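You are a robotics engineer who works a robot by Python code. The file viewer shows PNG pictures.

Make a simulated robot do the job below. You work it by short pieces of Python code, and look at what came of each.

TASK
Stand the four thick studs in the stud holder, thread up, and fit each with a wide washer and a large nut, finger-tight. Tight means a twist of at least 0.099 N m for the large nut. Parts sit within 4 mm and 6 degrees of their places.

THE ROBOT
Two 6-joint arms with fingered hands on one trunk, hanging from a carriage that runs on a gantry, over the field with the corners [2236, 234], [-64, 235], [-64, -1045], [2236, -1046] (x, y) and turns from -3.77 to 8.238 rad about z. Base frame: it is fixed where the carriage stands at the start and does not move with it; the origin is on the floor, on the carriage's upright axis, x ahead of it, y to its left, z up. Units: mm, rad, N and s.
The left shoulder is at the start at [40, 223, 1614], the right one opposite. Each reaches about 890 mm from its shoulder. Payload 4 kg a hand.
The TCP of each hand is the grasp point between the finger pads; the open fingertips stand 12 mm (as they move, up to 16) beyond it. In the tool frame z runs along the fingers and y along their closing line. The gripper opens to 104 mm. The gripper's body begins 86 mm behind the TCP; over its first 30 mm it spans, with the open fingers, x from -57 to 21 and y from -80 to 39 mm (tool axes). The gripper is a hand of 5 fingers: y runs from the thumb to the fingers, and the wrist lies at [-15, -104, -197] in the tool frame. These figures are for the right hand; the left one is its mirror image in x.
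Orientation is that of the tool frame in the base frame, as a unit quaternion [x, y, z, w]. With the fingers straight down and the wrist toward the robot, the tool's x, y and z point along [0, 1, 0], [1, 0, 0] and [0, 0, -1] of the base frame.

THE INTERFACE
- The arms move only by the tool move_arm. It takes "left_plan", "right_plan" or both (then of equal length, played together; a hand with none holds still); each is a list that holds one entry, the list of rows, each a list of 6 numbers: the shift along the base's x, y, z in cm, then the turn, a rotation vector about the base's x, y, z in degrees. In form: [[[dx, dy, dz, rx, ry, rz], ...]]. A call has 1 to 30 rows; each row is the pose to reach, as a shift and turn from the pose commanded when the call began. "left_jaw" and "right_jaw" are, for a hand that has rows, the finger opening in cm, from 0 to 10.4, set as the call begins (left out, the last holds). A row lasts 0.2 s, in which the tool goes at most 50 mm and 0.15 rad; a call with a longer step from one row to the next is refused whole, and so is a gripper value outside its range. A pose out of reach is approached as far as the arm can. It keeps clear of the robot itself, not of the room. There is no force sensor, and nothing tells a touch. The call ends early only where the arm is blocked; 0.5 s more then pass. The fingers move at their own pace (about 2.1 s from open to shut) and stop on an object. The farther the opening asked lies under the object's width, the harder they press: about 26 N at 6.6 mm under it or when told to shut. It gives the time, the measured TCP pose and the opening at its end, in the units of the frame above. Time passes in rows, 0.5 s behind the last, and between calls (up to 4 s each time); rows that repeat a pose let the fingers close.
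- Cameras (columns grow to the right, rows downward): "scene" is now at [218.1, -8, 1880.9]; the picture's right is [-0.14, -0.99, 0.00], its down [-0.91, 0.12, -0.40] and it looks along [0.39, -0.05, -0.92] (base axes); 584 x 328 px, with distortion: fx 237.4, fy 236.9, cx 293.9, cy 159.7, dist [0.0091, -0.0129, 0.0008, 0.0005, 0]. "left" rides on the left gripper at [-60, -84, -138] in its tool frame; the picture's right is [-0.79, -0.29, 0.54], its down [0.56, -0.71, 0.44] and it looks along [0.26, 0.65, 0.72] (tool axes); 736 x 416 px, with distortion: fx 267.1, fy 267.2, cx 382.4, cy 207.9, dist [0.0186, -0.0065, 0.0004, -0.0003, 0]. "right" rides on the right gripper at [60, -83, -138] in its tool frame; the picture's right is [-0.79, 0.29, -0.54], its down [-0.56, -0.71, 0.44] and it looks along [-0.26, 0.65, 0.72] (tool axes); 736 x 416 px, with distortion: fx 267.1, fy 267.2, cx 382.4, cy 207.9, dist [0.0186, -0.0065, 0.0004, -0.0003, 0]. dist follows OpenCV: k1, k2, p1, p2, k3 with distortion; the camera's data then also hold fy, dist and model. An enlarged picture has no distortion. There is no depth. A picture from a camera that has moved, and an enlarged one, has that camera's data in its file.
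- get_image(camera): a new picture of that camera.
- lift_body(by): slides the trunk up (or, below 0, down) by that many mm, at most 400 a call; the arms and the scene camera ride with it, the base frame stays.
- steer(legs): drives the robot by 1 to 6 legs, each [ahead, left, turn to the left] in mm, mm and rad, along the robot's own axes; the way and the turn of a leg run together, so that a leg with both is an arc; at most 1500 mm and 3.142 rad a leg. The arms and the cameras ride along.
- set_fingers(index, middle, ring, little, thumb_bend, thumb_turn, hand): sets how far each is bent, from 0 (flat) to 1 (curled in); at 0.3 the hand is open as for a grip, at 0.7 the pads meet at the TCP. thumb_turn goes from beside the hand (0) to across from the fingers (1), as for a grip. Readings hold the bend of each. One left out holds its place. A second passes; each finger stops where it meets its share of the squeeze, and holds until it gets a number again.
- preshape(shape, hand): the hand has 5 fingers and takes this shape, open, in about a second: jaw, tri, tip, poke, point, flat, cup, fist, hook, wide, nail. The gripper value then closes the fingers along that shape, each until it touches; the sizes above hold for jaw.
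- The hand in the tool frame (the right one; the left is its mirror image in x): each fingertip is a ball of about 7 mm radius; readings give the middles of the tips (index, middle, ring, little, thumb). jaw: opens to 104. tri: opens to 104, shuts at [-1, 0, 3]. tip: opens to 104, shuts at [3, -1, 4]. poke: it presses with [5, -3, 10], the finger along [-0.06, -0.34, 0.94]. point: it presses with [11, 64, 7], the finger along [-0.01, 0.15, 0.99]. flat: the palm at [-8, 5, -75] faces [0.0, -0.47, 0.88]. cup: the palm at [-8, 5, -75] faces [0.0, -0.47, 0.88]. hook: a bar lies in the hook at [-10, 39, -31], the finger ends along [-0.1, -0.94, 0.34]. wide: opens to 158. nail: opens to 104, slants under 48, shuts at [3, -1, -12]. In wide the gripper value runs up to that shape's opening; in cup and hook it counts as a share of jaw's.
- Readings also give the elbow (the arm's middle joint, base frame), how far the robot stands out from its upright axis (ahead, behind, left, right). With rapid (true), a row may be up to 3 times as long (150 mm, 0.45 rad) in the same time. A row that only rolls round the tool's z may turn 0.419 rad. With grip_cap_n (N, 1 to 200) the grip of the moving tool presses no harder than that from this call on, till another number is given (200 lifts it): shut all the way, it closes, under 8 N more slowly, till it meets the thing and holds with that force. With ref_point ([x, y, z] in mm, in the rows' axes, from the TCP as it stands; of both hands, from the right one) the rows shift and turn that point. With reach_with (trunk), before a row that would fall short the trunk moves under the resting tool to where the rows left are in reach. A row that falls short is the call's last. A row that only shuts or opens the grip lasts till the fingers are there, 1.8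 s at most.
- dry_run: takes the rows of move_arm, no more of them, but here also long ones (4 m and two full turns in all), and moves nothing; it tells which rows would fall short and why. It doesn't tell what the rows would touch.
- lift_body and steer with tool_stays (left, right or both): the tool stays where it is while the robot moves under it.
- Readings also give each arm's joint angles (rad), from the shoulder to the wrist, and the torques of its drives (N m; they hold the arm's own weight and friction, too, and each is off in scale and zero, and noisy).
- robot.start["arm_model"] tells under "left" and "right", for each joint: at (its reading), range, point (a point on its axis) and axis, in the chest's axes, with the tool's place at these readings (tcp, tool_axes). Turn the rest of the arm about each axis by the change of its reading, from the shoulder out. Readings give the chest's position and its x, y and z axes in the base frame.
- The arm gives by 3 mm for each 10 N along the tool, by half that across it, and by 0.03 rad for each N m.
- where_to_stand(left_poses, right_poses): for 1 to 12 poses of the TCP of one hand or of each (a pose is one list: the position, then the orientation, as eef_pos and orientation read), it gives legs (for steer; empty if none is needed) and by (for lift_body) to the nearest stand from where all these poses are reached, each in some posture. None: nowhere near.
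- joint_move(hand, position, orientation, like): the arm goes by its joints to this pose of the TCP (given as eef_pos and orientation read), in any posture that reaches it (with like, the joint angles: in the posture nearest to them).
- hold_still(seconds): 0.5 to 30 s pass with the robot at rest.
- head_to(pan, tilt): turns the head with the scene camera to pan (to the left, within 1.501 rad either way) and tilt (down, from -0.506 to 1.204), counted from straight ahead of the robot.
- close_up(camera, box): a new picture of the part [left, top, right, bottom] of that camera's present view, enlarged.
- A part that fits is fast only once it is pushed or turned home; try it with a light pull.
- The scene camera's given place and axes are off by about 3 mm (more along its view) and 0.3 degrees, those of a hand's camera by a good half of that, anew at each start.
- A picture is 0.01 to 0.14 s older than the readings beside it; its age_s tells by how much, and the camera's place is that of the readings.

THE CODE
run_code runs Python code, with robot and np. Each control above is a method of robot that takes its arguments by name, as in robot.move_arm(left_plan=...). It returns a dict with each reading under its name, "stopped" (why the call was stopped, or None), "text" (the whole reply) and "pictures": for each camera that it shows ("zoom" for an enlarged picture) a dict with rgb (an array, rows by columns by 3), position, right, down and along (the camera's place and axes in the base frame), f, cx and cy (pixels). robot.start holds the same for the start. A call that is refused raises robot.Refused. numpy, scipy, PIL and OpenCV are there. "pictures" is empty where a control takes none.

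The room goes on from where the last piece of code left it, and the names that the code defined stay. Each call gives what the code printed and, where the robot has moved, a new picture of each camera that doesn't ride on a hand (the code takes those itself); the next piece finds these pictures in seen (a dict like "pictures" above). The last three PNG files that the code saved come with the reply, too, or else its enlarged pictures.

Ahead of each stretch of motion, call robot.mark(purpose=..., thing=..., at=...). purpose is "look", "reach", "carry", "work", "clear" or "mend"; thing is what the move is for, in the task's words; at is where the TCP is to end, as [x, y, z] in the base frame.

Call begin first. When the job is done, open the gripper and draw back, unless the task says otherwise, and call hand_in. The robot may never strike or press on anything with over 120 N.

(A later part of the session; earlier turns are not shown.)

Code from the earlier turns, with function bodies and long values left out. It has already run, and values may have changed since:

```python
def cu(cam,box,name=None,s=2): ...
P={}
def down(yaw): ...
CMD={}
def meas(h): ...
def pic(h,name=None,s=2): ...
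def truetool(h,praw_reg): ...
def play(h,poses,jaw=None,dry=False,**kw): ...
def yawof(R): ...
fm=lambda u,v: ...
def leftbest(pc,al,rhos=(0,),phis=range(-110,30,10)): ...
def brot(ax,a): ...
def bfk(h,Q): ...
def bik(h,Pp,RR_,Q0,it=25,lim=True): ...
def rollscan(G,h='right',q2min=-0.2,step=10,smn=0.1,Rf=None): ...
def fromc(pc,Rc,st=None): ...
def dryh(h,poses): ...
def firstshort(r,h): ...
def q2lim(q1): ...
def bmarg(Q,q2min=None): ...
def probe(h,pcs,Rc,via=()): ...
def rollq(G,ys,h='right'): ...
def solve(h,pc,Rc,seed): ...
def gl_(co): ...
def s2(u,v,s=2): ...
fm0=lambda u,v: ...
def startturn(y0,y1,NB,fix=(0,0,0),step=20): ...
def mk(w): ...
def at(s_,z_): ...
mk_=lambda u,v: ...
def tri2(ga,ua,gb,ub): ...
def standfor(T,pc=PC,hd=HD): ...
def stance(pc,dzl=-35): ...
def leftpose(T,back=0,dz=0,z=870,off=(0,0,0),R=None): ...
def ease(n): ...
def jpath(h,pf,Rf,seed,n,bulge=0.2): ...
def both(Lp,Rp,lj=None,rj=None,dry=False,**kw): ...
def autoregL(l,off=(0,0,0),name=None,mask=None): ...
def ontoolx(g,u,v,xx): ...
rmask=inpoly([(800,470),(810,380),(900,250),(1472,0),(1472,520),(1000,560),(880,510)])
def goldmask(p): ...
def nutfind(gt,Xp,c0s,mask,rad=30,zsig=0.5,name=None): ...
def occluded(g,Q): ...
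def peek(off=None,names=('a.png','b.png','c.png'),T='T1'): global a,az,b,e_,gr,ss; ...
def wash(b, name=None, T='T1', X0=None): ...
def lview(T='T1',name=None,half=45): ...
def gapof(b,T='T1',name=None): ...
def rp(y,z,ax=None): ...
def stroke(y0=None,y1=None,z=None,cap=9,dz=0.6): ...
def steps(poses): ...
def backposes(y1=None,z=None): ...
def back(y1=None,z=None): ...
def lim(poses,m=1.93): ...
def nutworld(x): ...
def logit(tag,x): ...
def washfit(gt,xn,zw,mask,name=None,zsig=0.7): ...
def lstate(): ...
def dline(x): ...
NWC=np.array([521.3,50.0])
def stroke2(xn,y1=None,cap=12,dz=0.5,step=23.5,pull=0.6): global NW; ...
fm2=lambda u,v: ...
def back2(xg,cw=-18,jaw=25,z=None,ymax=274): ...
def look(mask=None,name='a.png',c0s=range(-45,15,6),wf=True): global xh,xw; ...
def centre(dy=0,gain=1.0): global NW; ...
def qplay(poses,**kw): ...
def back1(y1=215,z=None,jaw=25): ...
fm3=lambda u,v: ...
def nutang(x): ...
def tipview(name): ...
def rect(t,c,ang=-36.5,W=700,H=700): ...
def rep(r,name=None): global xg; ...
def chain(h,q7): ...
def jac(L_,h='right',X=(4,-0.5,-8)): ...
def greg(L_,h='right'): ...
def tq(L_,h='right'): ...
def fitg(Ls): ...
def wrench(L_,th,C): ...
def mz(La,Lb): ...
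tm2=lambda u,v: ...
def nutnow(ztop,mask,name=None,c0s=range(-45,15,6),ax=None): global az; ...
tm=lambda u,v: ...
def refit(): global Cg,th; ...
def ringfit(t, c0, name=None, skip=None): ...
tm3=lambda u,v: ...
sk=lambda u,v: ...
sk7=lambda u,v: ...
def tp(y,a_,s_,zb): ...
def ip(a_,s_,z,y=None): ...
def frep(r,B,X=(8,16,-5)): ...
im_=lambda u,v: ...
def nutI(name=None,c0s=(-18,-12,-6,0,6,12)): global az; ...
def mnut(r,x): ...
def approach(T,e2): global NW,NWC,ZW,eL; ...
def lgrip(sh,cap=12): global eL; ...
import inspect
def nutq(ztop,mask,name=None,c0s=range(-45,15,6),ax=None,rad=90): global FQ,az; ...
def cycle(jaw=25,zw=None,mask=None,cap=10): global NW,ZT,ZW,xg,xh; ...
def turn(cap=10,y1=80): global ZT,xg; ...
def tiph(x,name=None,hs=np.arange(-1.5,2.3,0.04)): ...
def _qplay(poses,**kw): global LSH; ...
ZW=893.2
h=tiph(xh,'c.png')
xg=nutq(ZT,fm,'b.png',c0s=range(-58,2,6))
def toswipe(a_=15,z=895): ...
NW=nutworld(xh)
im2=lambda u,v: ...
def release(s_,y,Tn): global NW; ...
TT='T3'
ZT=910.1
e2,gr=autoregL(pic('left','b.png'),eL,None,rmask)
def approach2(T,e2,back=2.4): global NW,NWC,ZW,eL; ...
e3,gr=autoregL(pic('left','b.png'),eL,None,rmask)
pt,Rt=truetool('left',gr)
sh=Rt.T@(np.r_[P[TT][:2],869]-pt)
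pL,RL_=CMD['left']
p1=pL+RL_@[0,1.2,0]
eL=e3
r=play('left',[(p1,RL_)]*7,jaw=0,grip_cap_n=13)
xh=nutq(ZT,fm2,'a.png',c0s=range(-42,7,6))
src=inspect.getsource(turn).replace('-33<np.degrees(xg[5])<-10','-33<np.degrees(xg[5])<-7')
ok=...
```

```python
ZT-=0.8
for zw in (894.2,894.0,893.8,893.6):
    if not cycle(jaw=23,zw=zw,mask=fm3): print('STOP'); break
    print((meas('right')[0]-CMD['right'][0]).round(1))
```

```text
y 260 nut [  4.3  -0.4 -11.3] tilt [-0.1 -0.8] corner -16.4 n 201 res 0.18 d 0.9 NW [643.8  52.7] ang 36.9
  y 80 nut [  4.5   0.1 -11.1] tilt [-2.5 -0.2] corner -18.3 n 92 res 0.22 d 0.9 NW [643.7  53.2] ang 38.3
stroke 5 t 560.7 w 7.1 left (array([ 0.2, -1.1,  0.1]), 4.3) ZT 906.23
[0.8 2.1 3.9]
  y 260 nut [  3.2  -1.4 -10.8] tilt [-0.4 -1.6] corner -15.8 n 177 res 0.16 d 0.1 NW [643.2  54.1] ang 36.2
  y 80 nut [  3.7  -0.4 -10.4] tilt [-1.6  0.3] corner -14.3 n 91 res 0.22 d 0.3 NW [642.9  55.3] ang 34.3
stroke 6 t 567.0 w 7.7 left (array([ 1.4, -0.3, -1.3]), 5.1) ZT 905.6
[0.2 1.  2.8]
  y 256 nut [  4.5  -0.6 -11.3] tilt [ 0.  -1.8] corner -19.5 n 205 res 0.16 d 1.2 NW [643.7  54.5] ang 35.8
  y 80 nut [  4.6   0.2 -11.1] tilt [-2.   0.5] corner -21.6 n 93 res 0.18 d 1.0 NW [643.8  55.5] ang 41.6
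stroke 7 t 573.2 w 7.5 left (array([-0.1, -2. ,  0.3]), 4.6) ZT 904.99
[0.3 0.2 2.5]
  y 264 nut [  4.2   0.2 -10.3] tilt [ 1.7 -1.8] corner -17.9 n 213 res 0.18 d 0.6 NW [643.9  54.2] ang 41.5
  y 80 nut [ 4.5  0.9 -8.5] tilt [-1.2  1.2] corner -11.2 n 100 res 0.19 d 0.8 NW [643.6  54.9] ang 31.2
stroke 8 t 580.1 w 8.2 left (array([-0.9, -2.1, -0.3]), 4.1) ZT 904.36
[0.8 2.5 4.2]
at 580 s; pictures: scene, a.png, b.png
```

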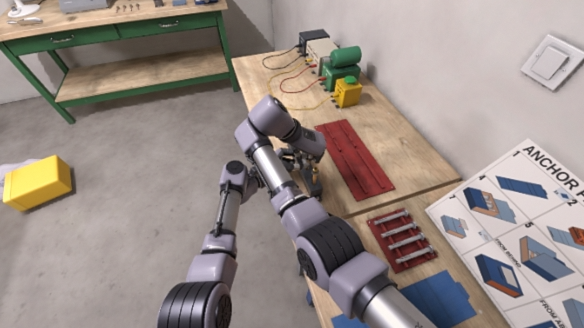

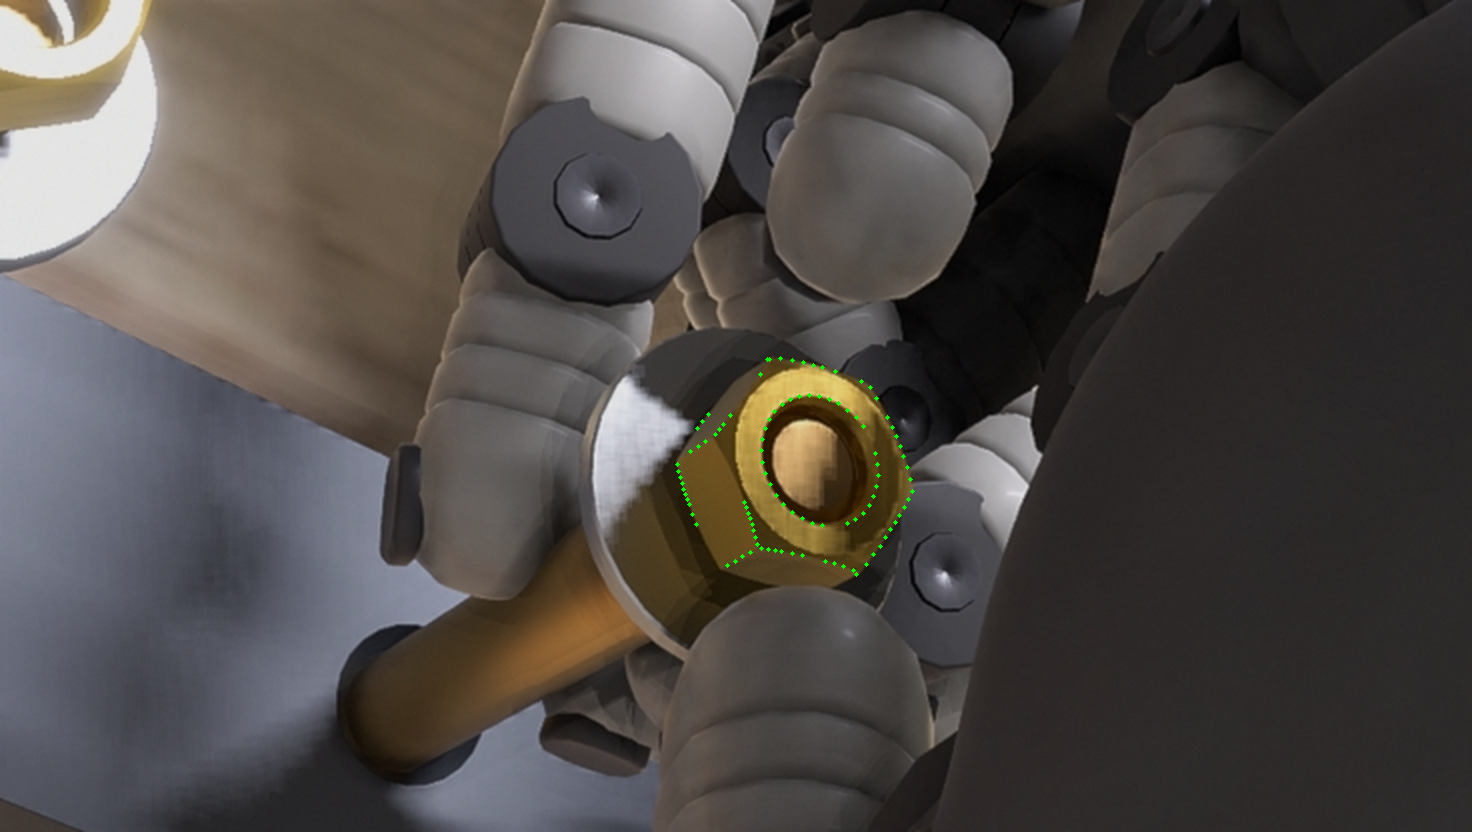

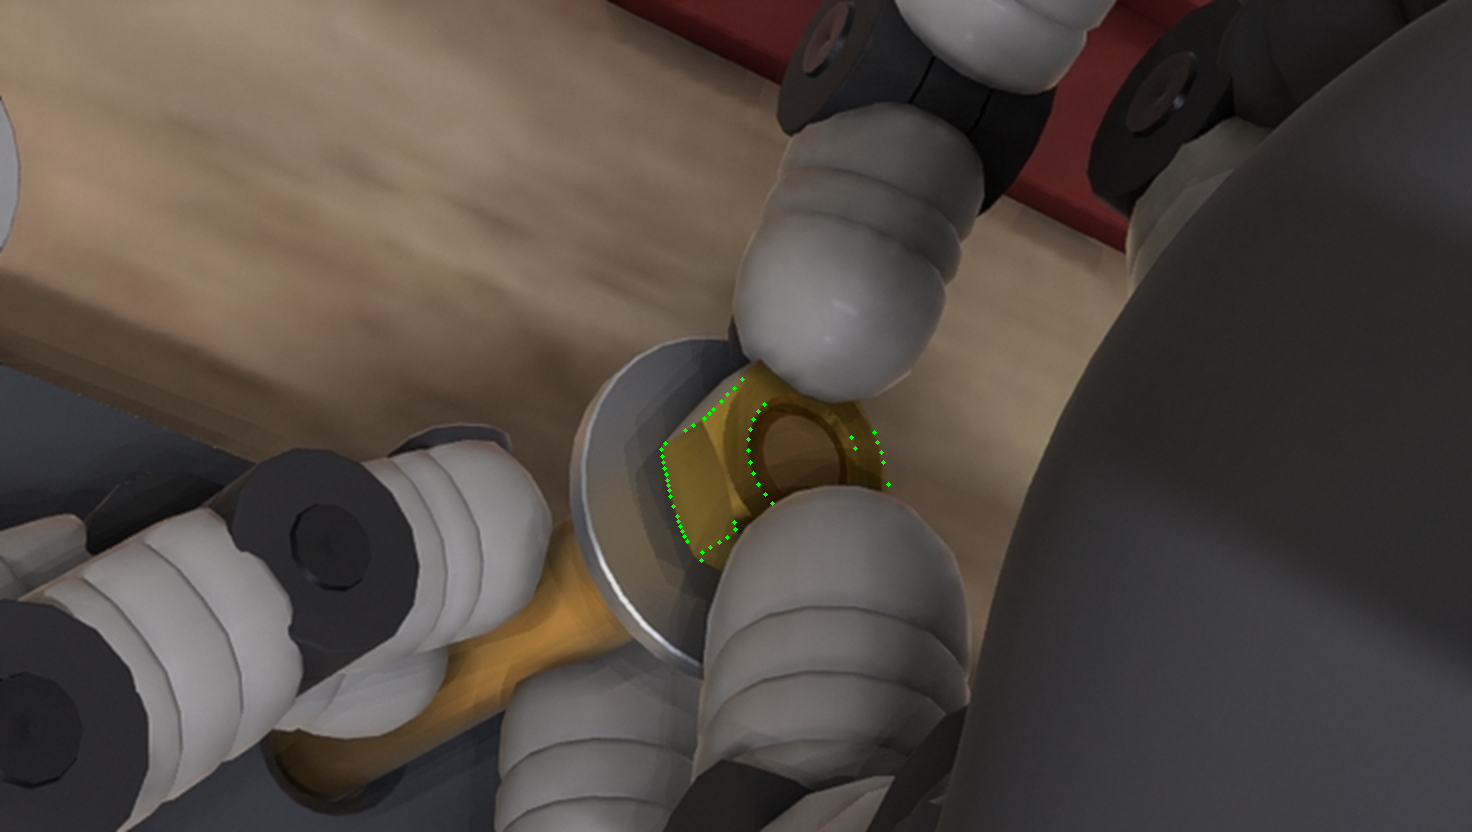

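```python
def backm(zw,jaw=22):
    global ZW,xh,ZT,h
    ZW=zw; r=back2(xg,jaw=jaw); xh=nutq(ZT,fm3,'a.png',c0s=range(-42,7,6)); print(r['t'],(meas('right')[0]-CMD['right'][0]).round(1),lstate(),r['left_fingertips'][0],r['left_fingertips'][4]); h=tiph(xh,'c.png'); ZT=904.2-h
    return FQ[0]>110 and FQ[1]<0.3 and abs(dline(xh)-0.8)<1.5 and abs(np.degrees(xh[5])+18)<9 and abs(xh[1]+0.6)<2.6
if backm(893.4):
    LSH=(0,0,2.0); print(turn(cap=13))
```

```text
y 253 nut [ 3.1 -0.8 -9.8] tilt [ 1.1 -2.1] corner -17.0 n 180 res 0.18 d -0.2 NW [643.  55.] ang 30.2
583.4 [2.6 1.4 4.2] (array([-0.5, -1.7, -0.3]), 5.5) [-5.5, 9.8, 3.4] [-0.2, -9.7, 3.7]
  tip h -0.28 shift [ 0.01 -0.03] k 0.965 n 125 res 0.2 -> ZT 904.48 model 904.36
  y 80 nut [ 2.8  0.5 -7.9] tilt [-1.1  2.2] corner -12.5 n 88 res 0.18 d -0.8 NW [643.5  56.3] ang 32.5
stroke 9 t 586.8 w 8.0 left (array([-2. , -3.9,  0. ]), 3.5) ZT 903.88
True
at 587 s; pictures: scene, a.png, c.png, b.png
```

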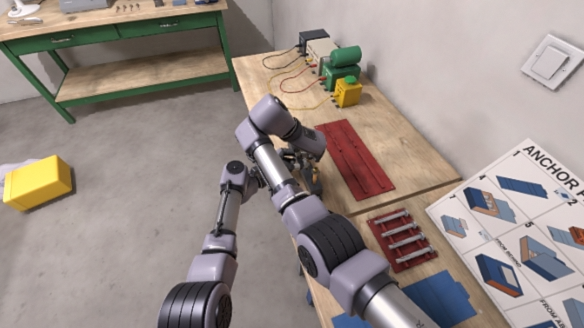

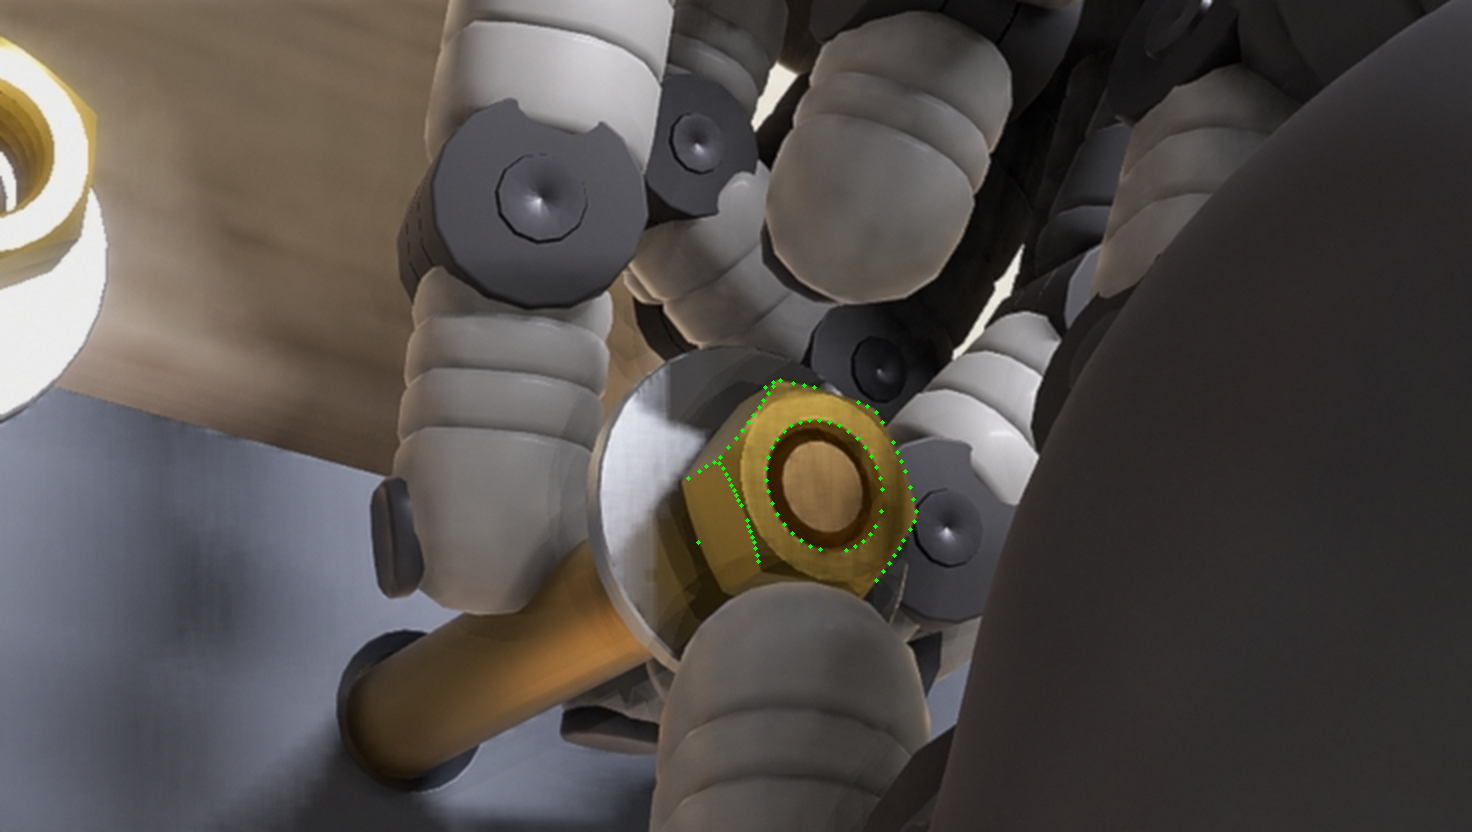

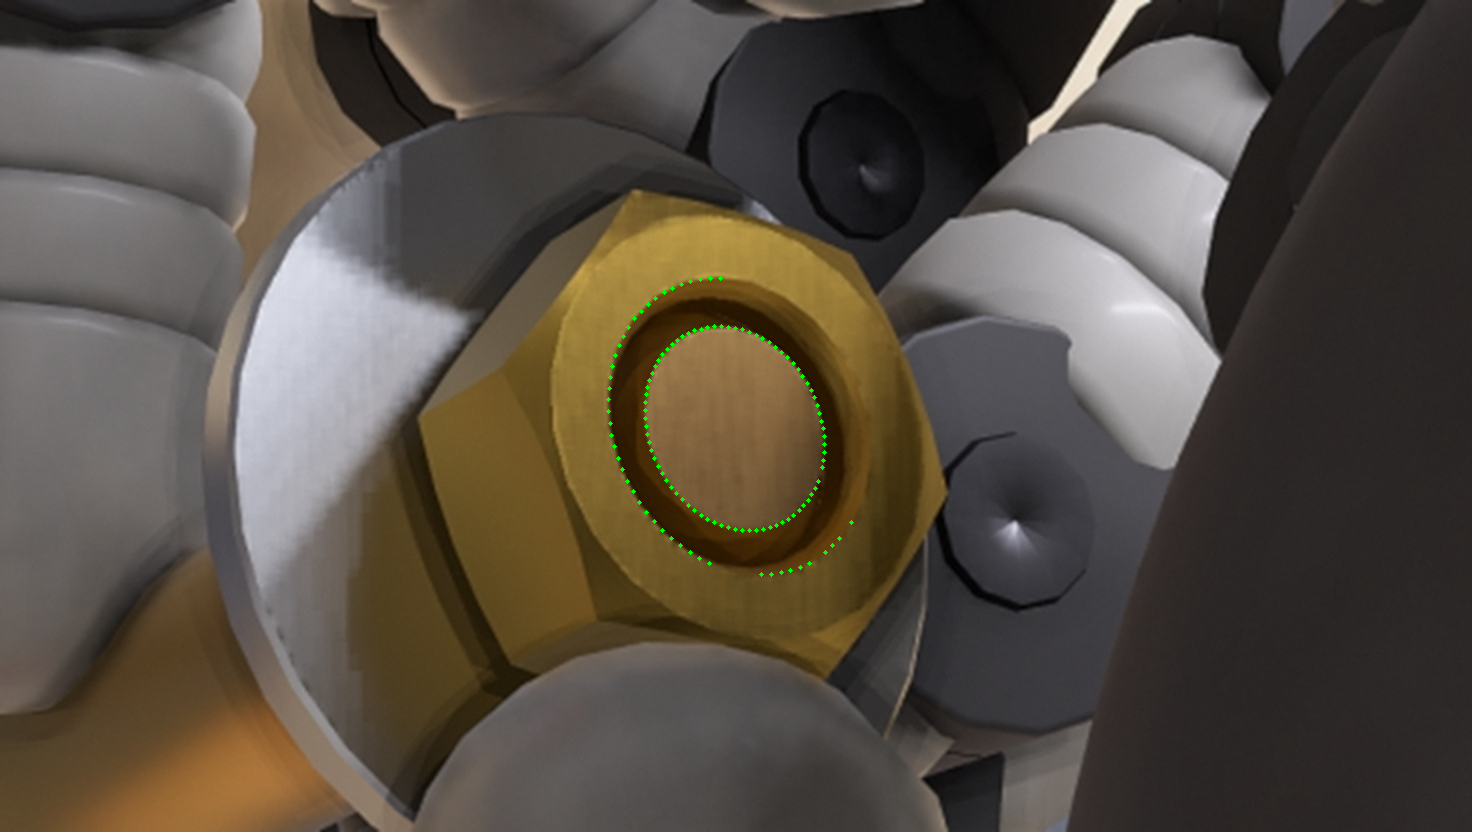

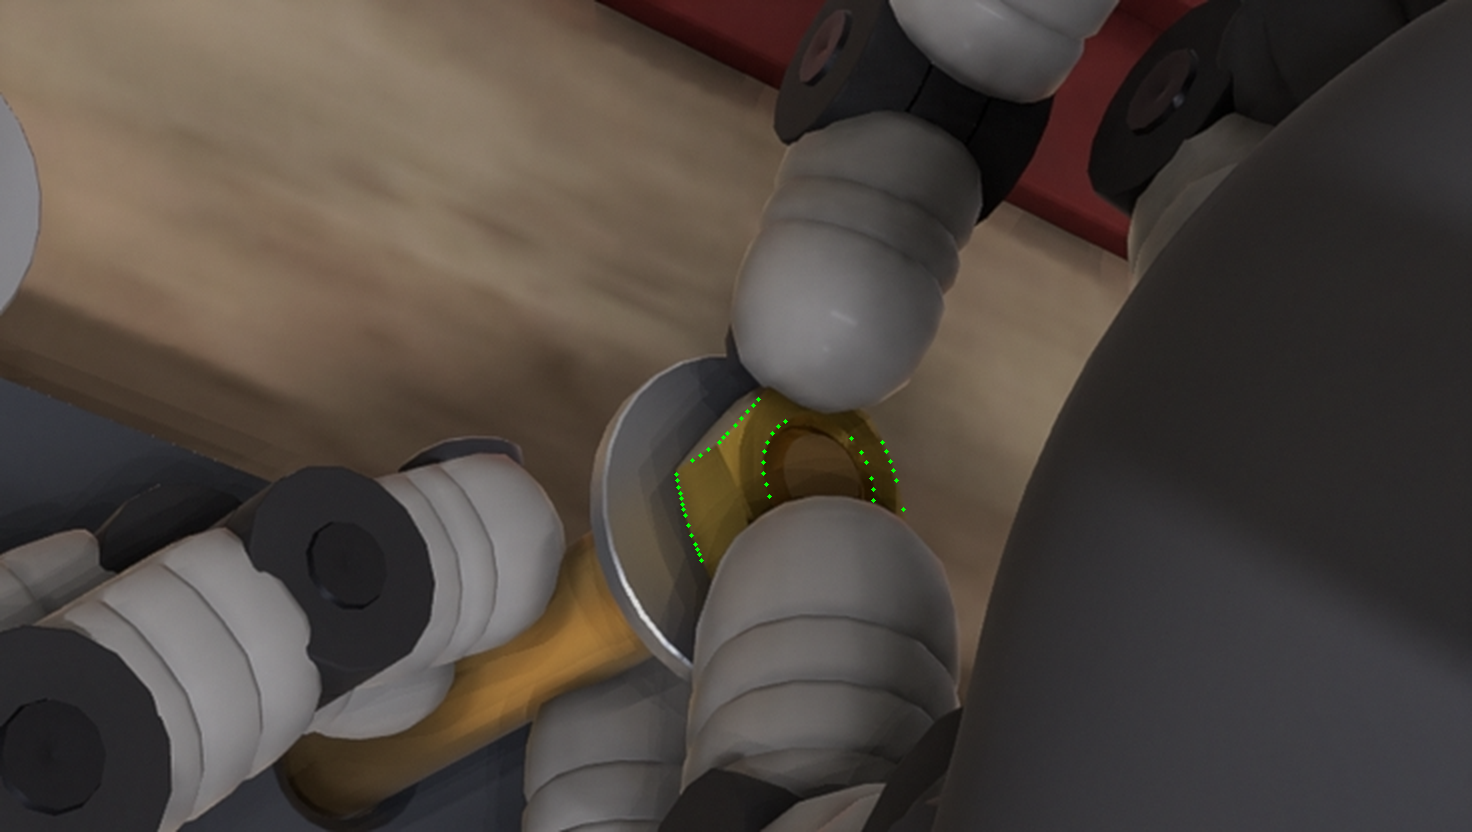

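```python
for zw in (893.2,893.0):
    if not backm(zw,21): print('check'); break
    if not turn(cap=13): print('STOP'); break
```

```text
y 255 nut [ 3.5 -0.9 -9.7] tilt [ 1.2 -2.1] corner -16.9 n 189 res 0.18 d 0.3 NW [642.7  55.9] ang 31.4
590.0 [ 1.3 -1.2  4.6] (array([-1.8, -3.7,  0. ]), 5.2) [-6.7, 8.2, 2.9] [0.3, -10.2, 2.6]
  tip h 0.38 shift [ 0.02 -0.03] k 0.963 n 132 res 0.2 -> ZT 903.82 model 903.88
  y 80 nut [  5.   -1.3 -10.1] tilt [0.9 0.7] corner -11.4 n 81 res 0.17 d 1.8 NW [641.1  55.8] ang 31.4
stroke 10 t 593.1 w 7.6 left (array([-1.9, -3.9, -0.2]), 5.2) ZT 903.22
  y 253 nut [ 4.5  0.8 -9.3] tilt [ 1.  -2.1] corner -17.4 n 221 res 0.17 d 0.8 NW [642.7  54.7] ang 30.8
596.8 [2.3 2.3 2.6] (array([-1.9, -4. , -0.1]), 4.8) [-5.9, 9.6, 4.5] [0.3, -10.2, 2.6]
  tip h 1.02 shift [ 0.01 -0.03] k 0.964 n 132 res 0.2 -> ZT 903.18 model 903.22
  y 80 nut [ 5.6  0.4 -9.5] tilt [-0.1  0.9] corner -11.0 n 92 res 0.21 d 1.9 NW [641.6  54.4] ang 31.0
stroke 11 t 599.9 w 8.7 left (array([-1.8, -4.1, -0.2]), 4.9) ZT 902.58
at 600 s; pictures: scene, a.png, c.png, b.png
```

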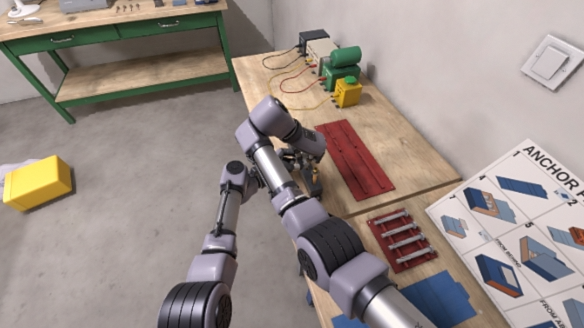

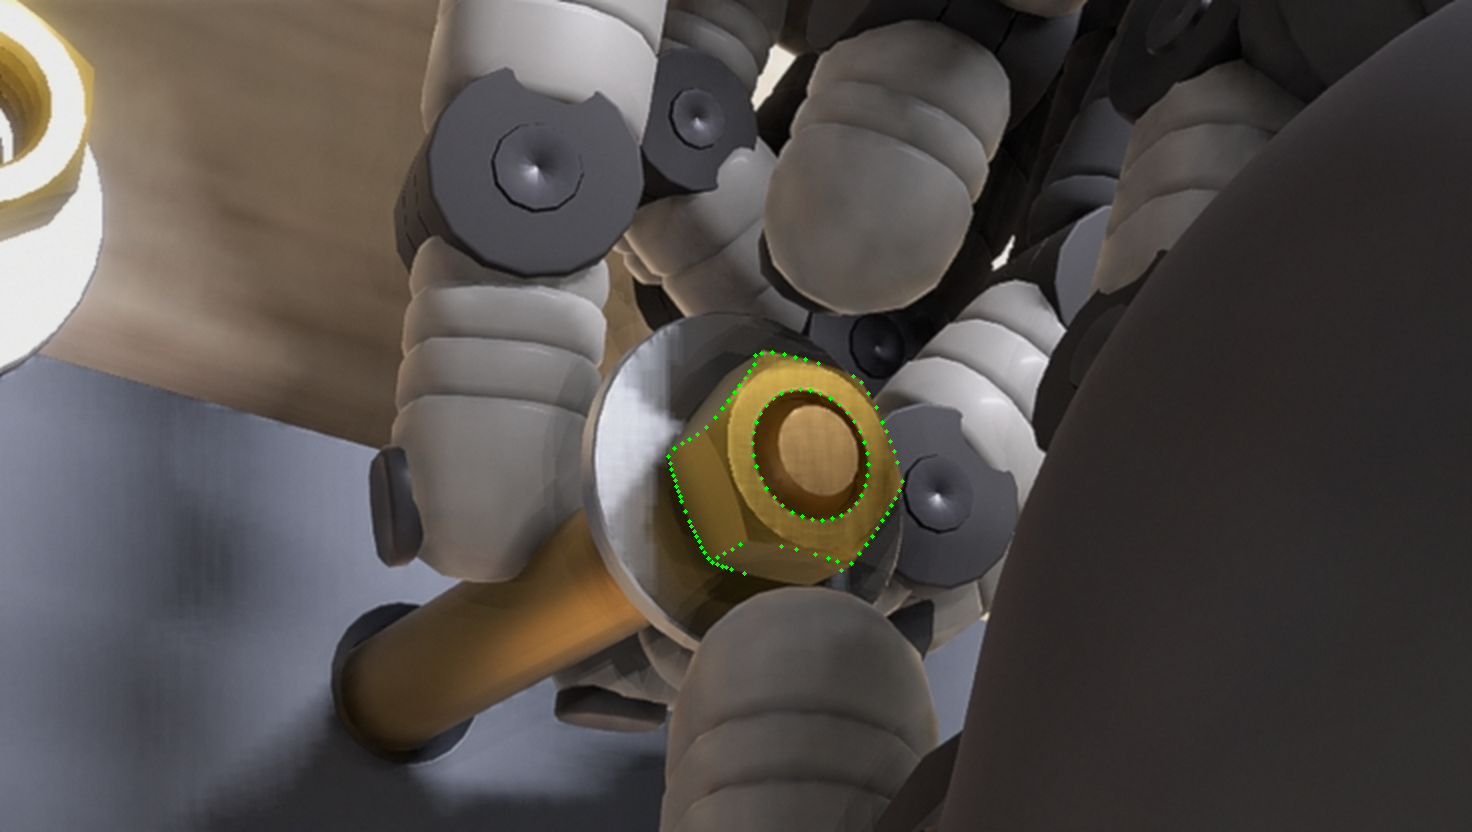

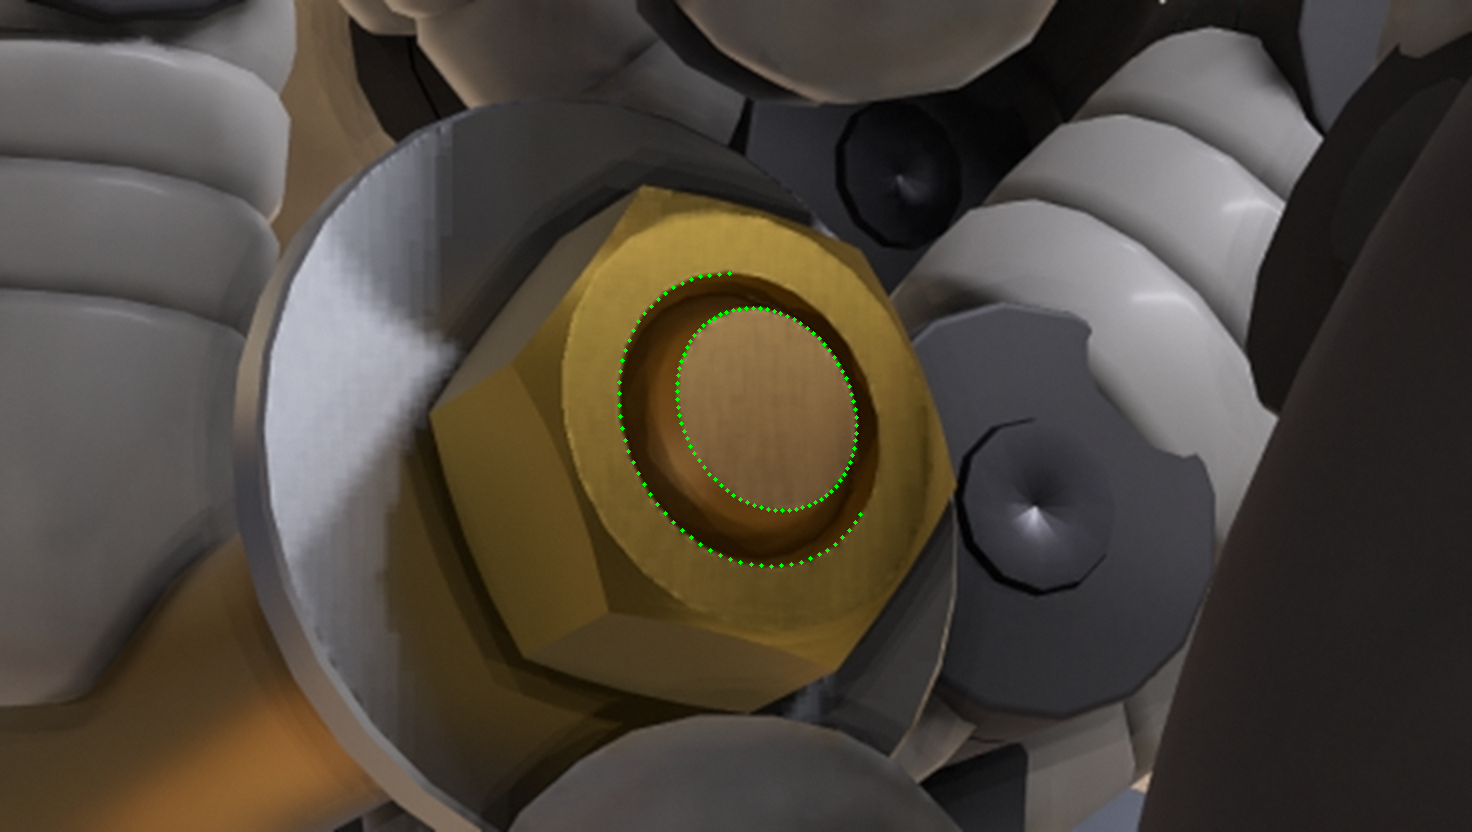

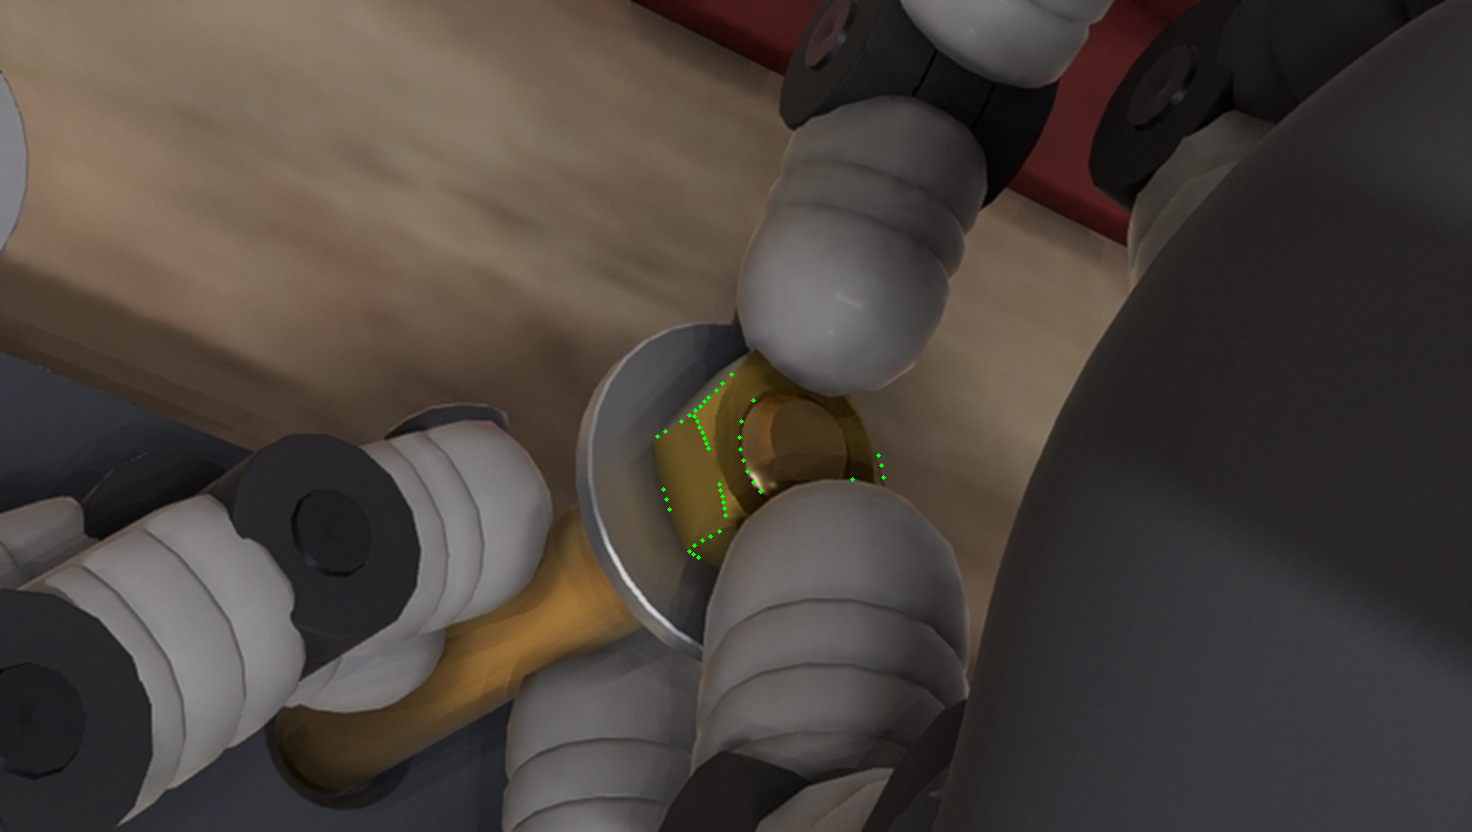

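```python
if backm(893.0,21):
    robot.mark(purpose='work',thing='large nut, tighten it',at=[643,54,892])
    y0=yawof(CMD['right'][1])%360; xn=xh.copy(); xn[0]=(xh[0]+4.0)/2; ZT=902.4; a0=nutang(xh)
    r=stroke2(xn,y0-(a0+60-17+6),cap=26,pull=0,dz=0.9,step=8); print(r['t'],r['right_gripper_width'],lstate(),(meas('right')[0]-CMD['right'][0]).round(1))
    xg=nutq(ZT,fm,'b.png',c0s=range(-58,2,6)); print(mnut(r,xg))
    t=cu('left',[400,212,460,246],'a.png')
```

```text
y 253 nut [ 4.4 -0.1 -9.3] tilt [ 1.4 -2.3] corner -17.6 n 191 res 0.19 d 0.9 NW [643.   54.4] ang 30.6
603.2 [2.1 1.1 2.5] (array([-1.9, -3.9, -0.2]), 3.8) [-5.9, 9.6, 4.5] [0.1, -9.7, 2.9]
  tip h 1.67 shift [-0.   -0.03] k 0.966 n 131 res 0.2 -> ZT 902.53 model 902.58
606.7 5.9 (array([-2. , -3.9, -0.2]), 4.6) [-0.2  1.3  6.1]
  y 173 nut [ 3.2  0.4 -7.4] tilt [-1.  -1.3] corner -24.5 n 116 res 0.19 d -0.4 NW [642.4  55.5] ang 17.9
[-0.56 -4.54  0.16  0.   -0.03  0.13]
at 607 s; pictures: scene, c.png, b.png, a.png
```

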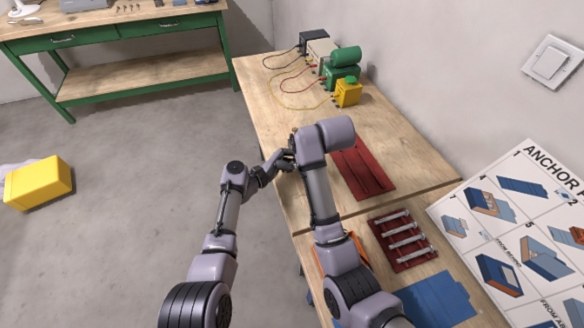

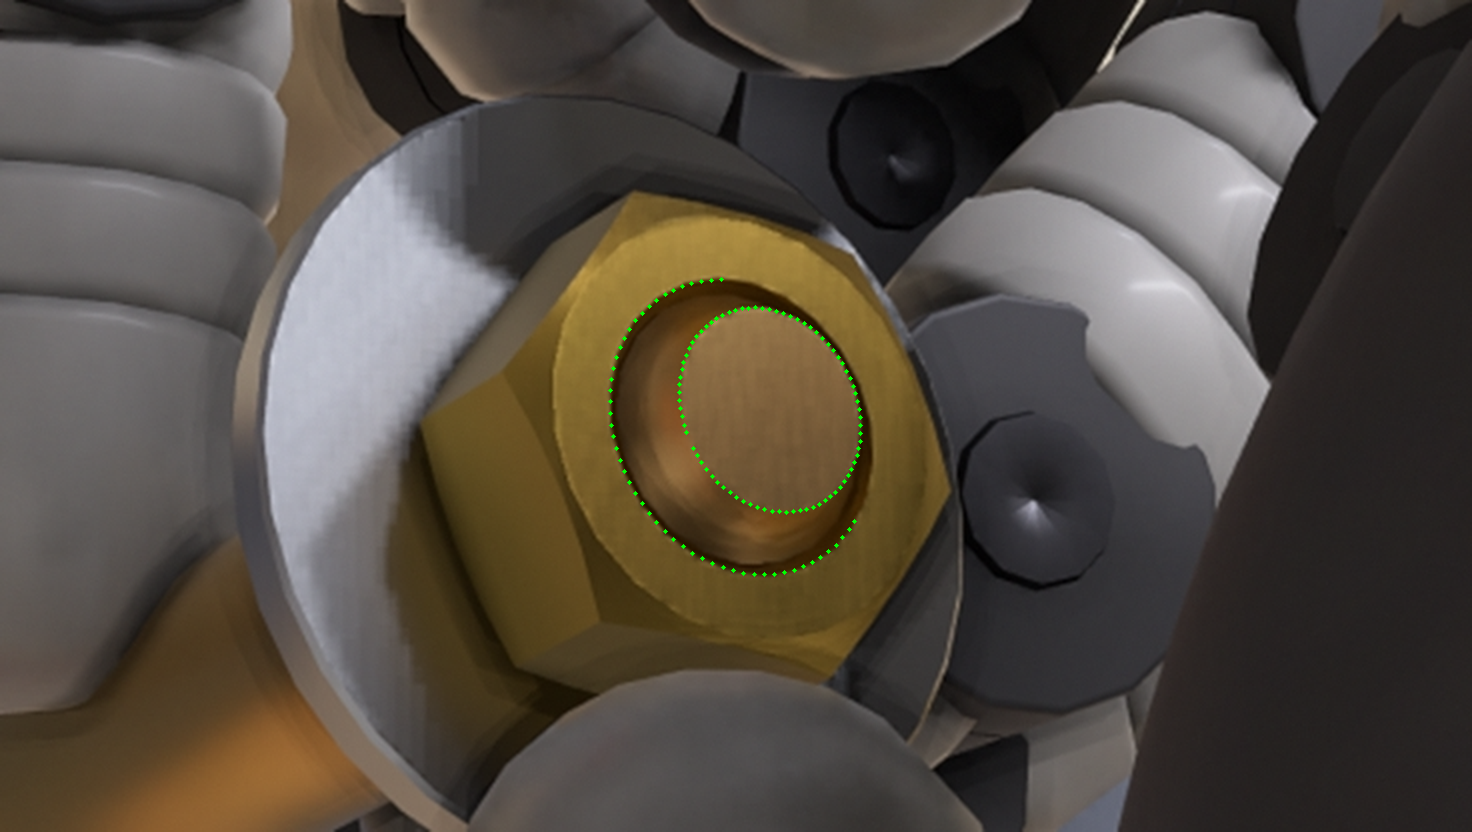

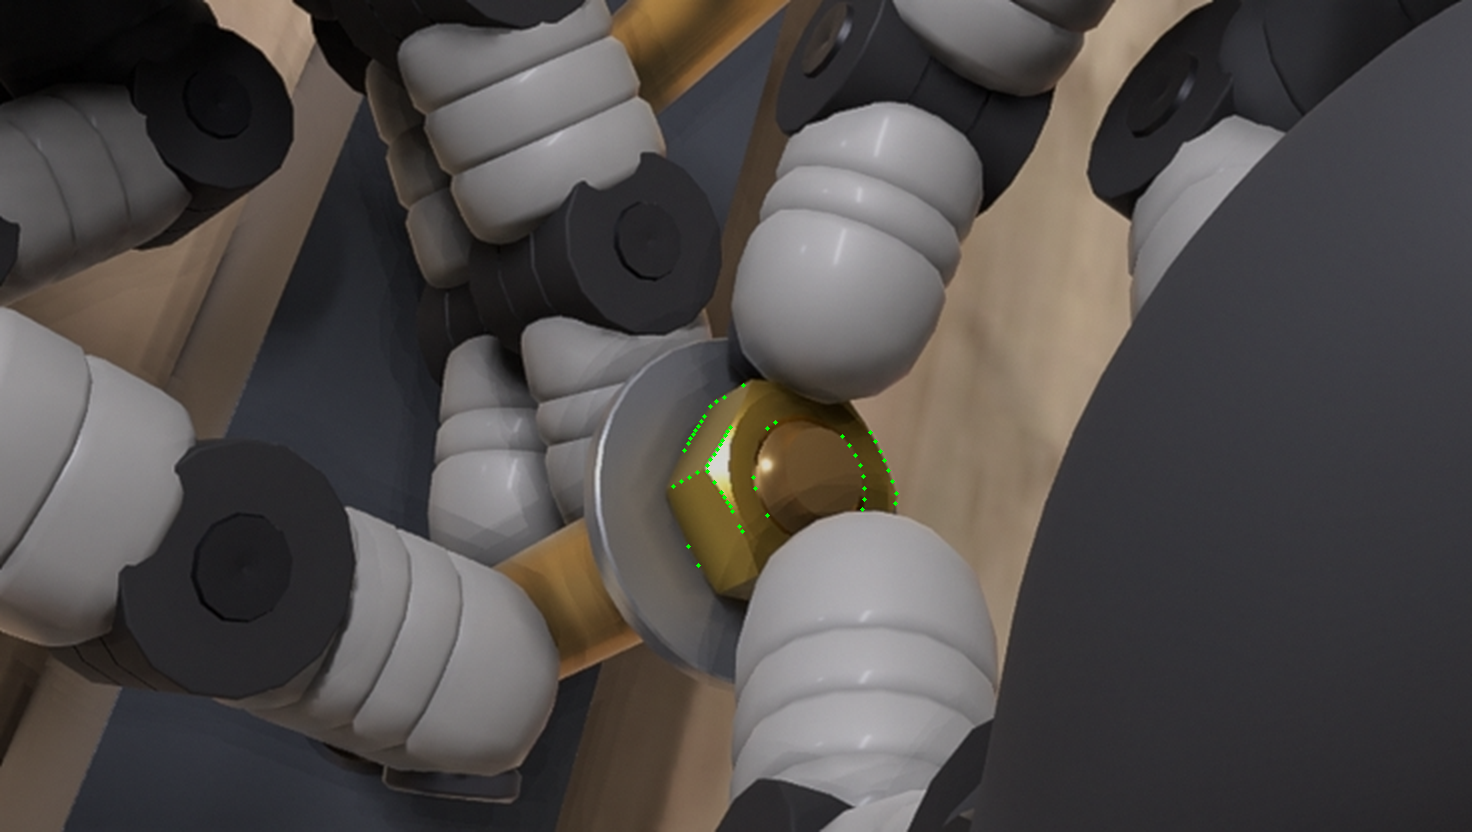

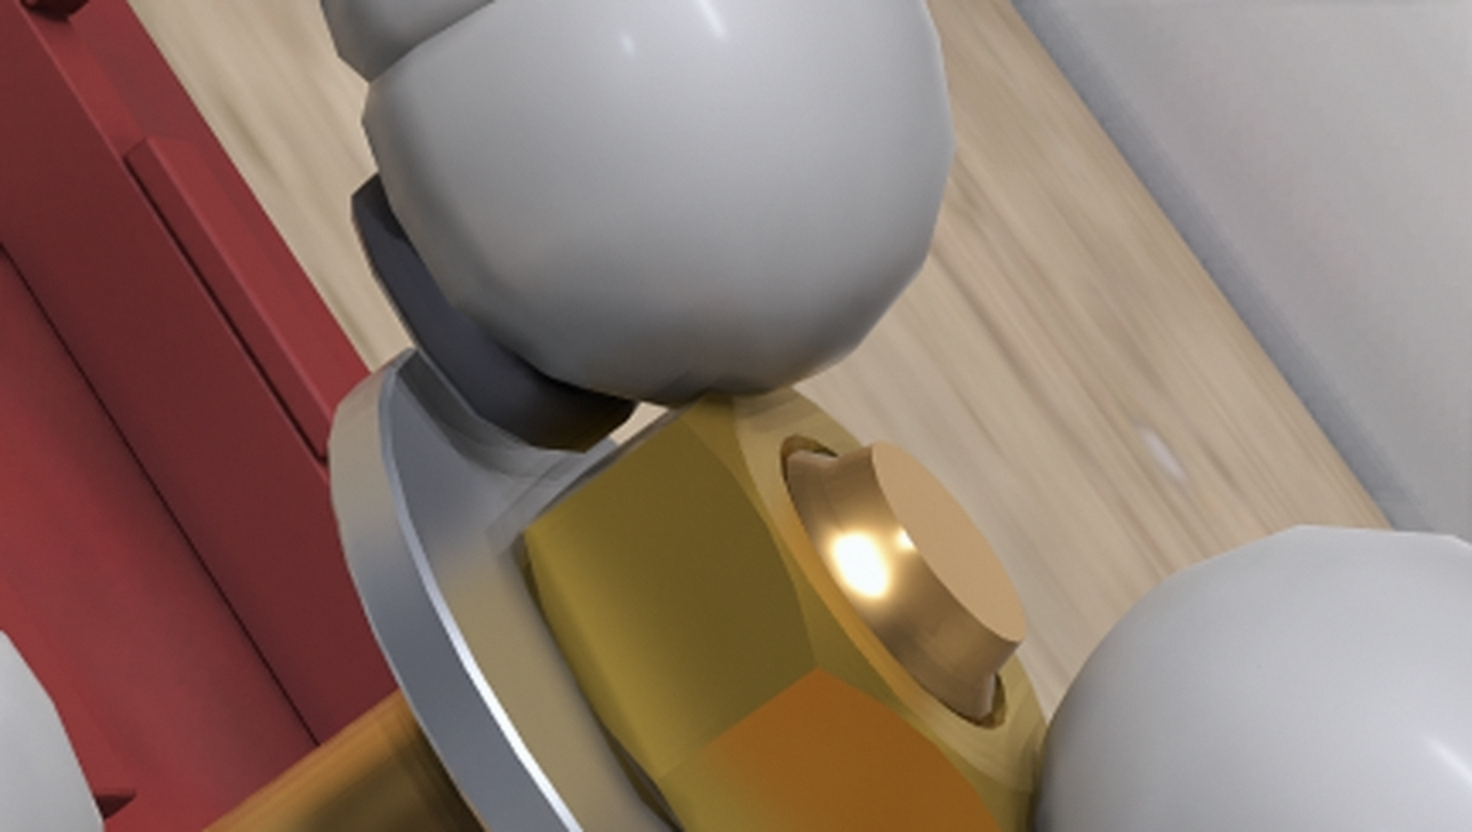

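```python
x=ringfit(t,(950,542))
HN=259; NW=np.array([643.4,54.6])
B1=toswipe(); print(B1['t'],B1['right_fingertips'][0],lstate(),(meas('right')[0]-CMD['right'][0]).round(1))
xh=nutq(ZT,lambda u,v:False,'a.png',c0s=range(-30,31,6),ax=(6,7)); h=tiph(xh,'c.png')
```

```text
h 1.846 dist 172.8 tilt [1.9 1.2] n 165 res 0.19
609.7 [8.1, 20.6, -13.1] (array([-1.8, -3.8, -0.3]), 4.5) [2.2 1.4 5.2]
  y 259 nut [ 6.7  7.4 -6.2] tilt [ 1.4 -2.6] corner -2.6 n 207 res 0.2 d 1.2 NW [642.9  53.4] ang 21.6
  tip h 1.85 shift [ 0.01 -0.03] k 0.963 n 131 res 0.2 -> ZT 902.35 model 902.4
at 610 s; pictures: scene, a.png, c.png
```

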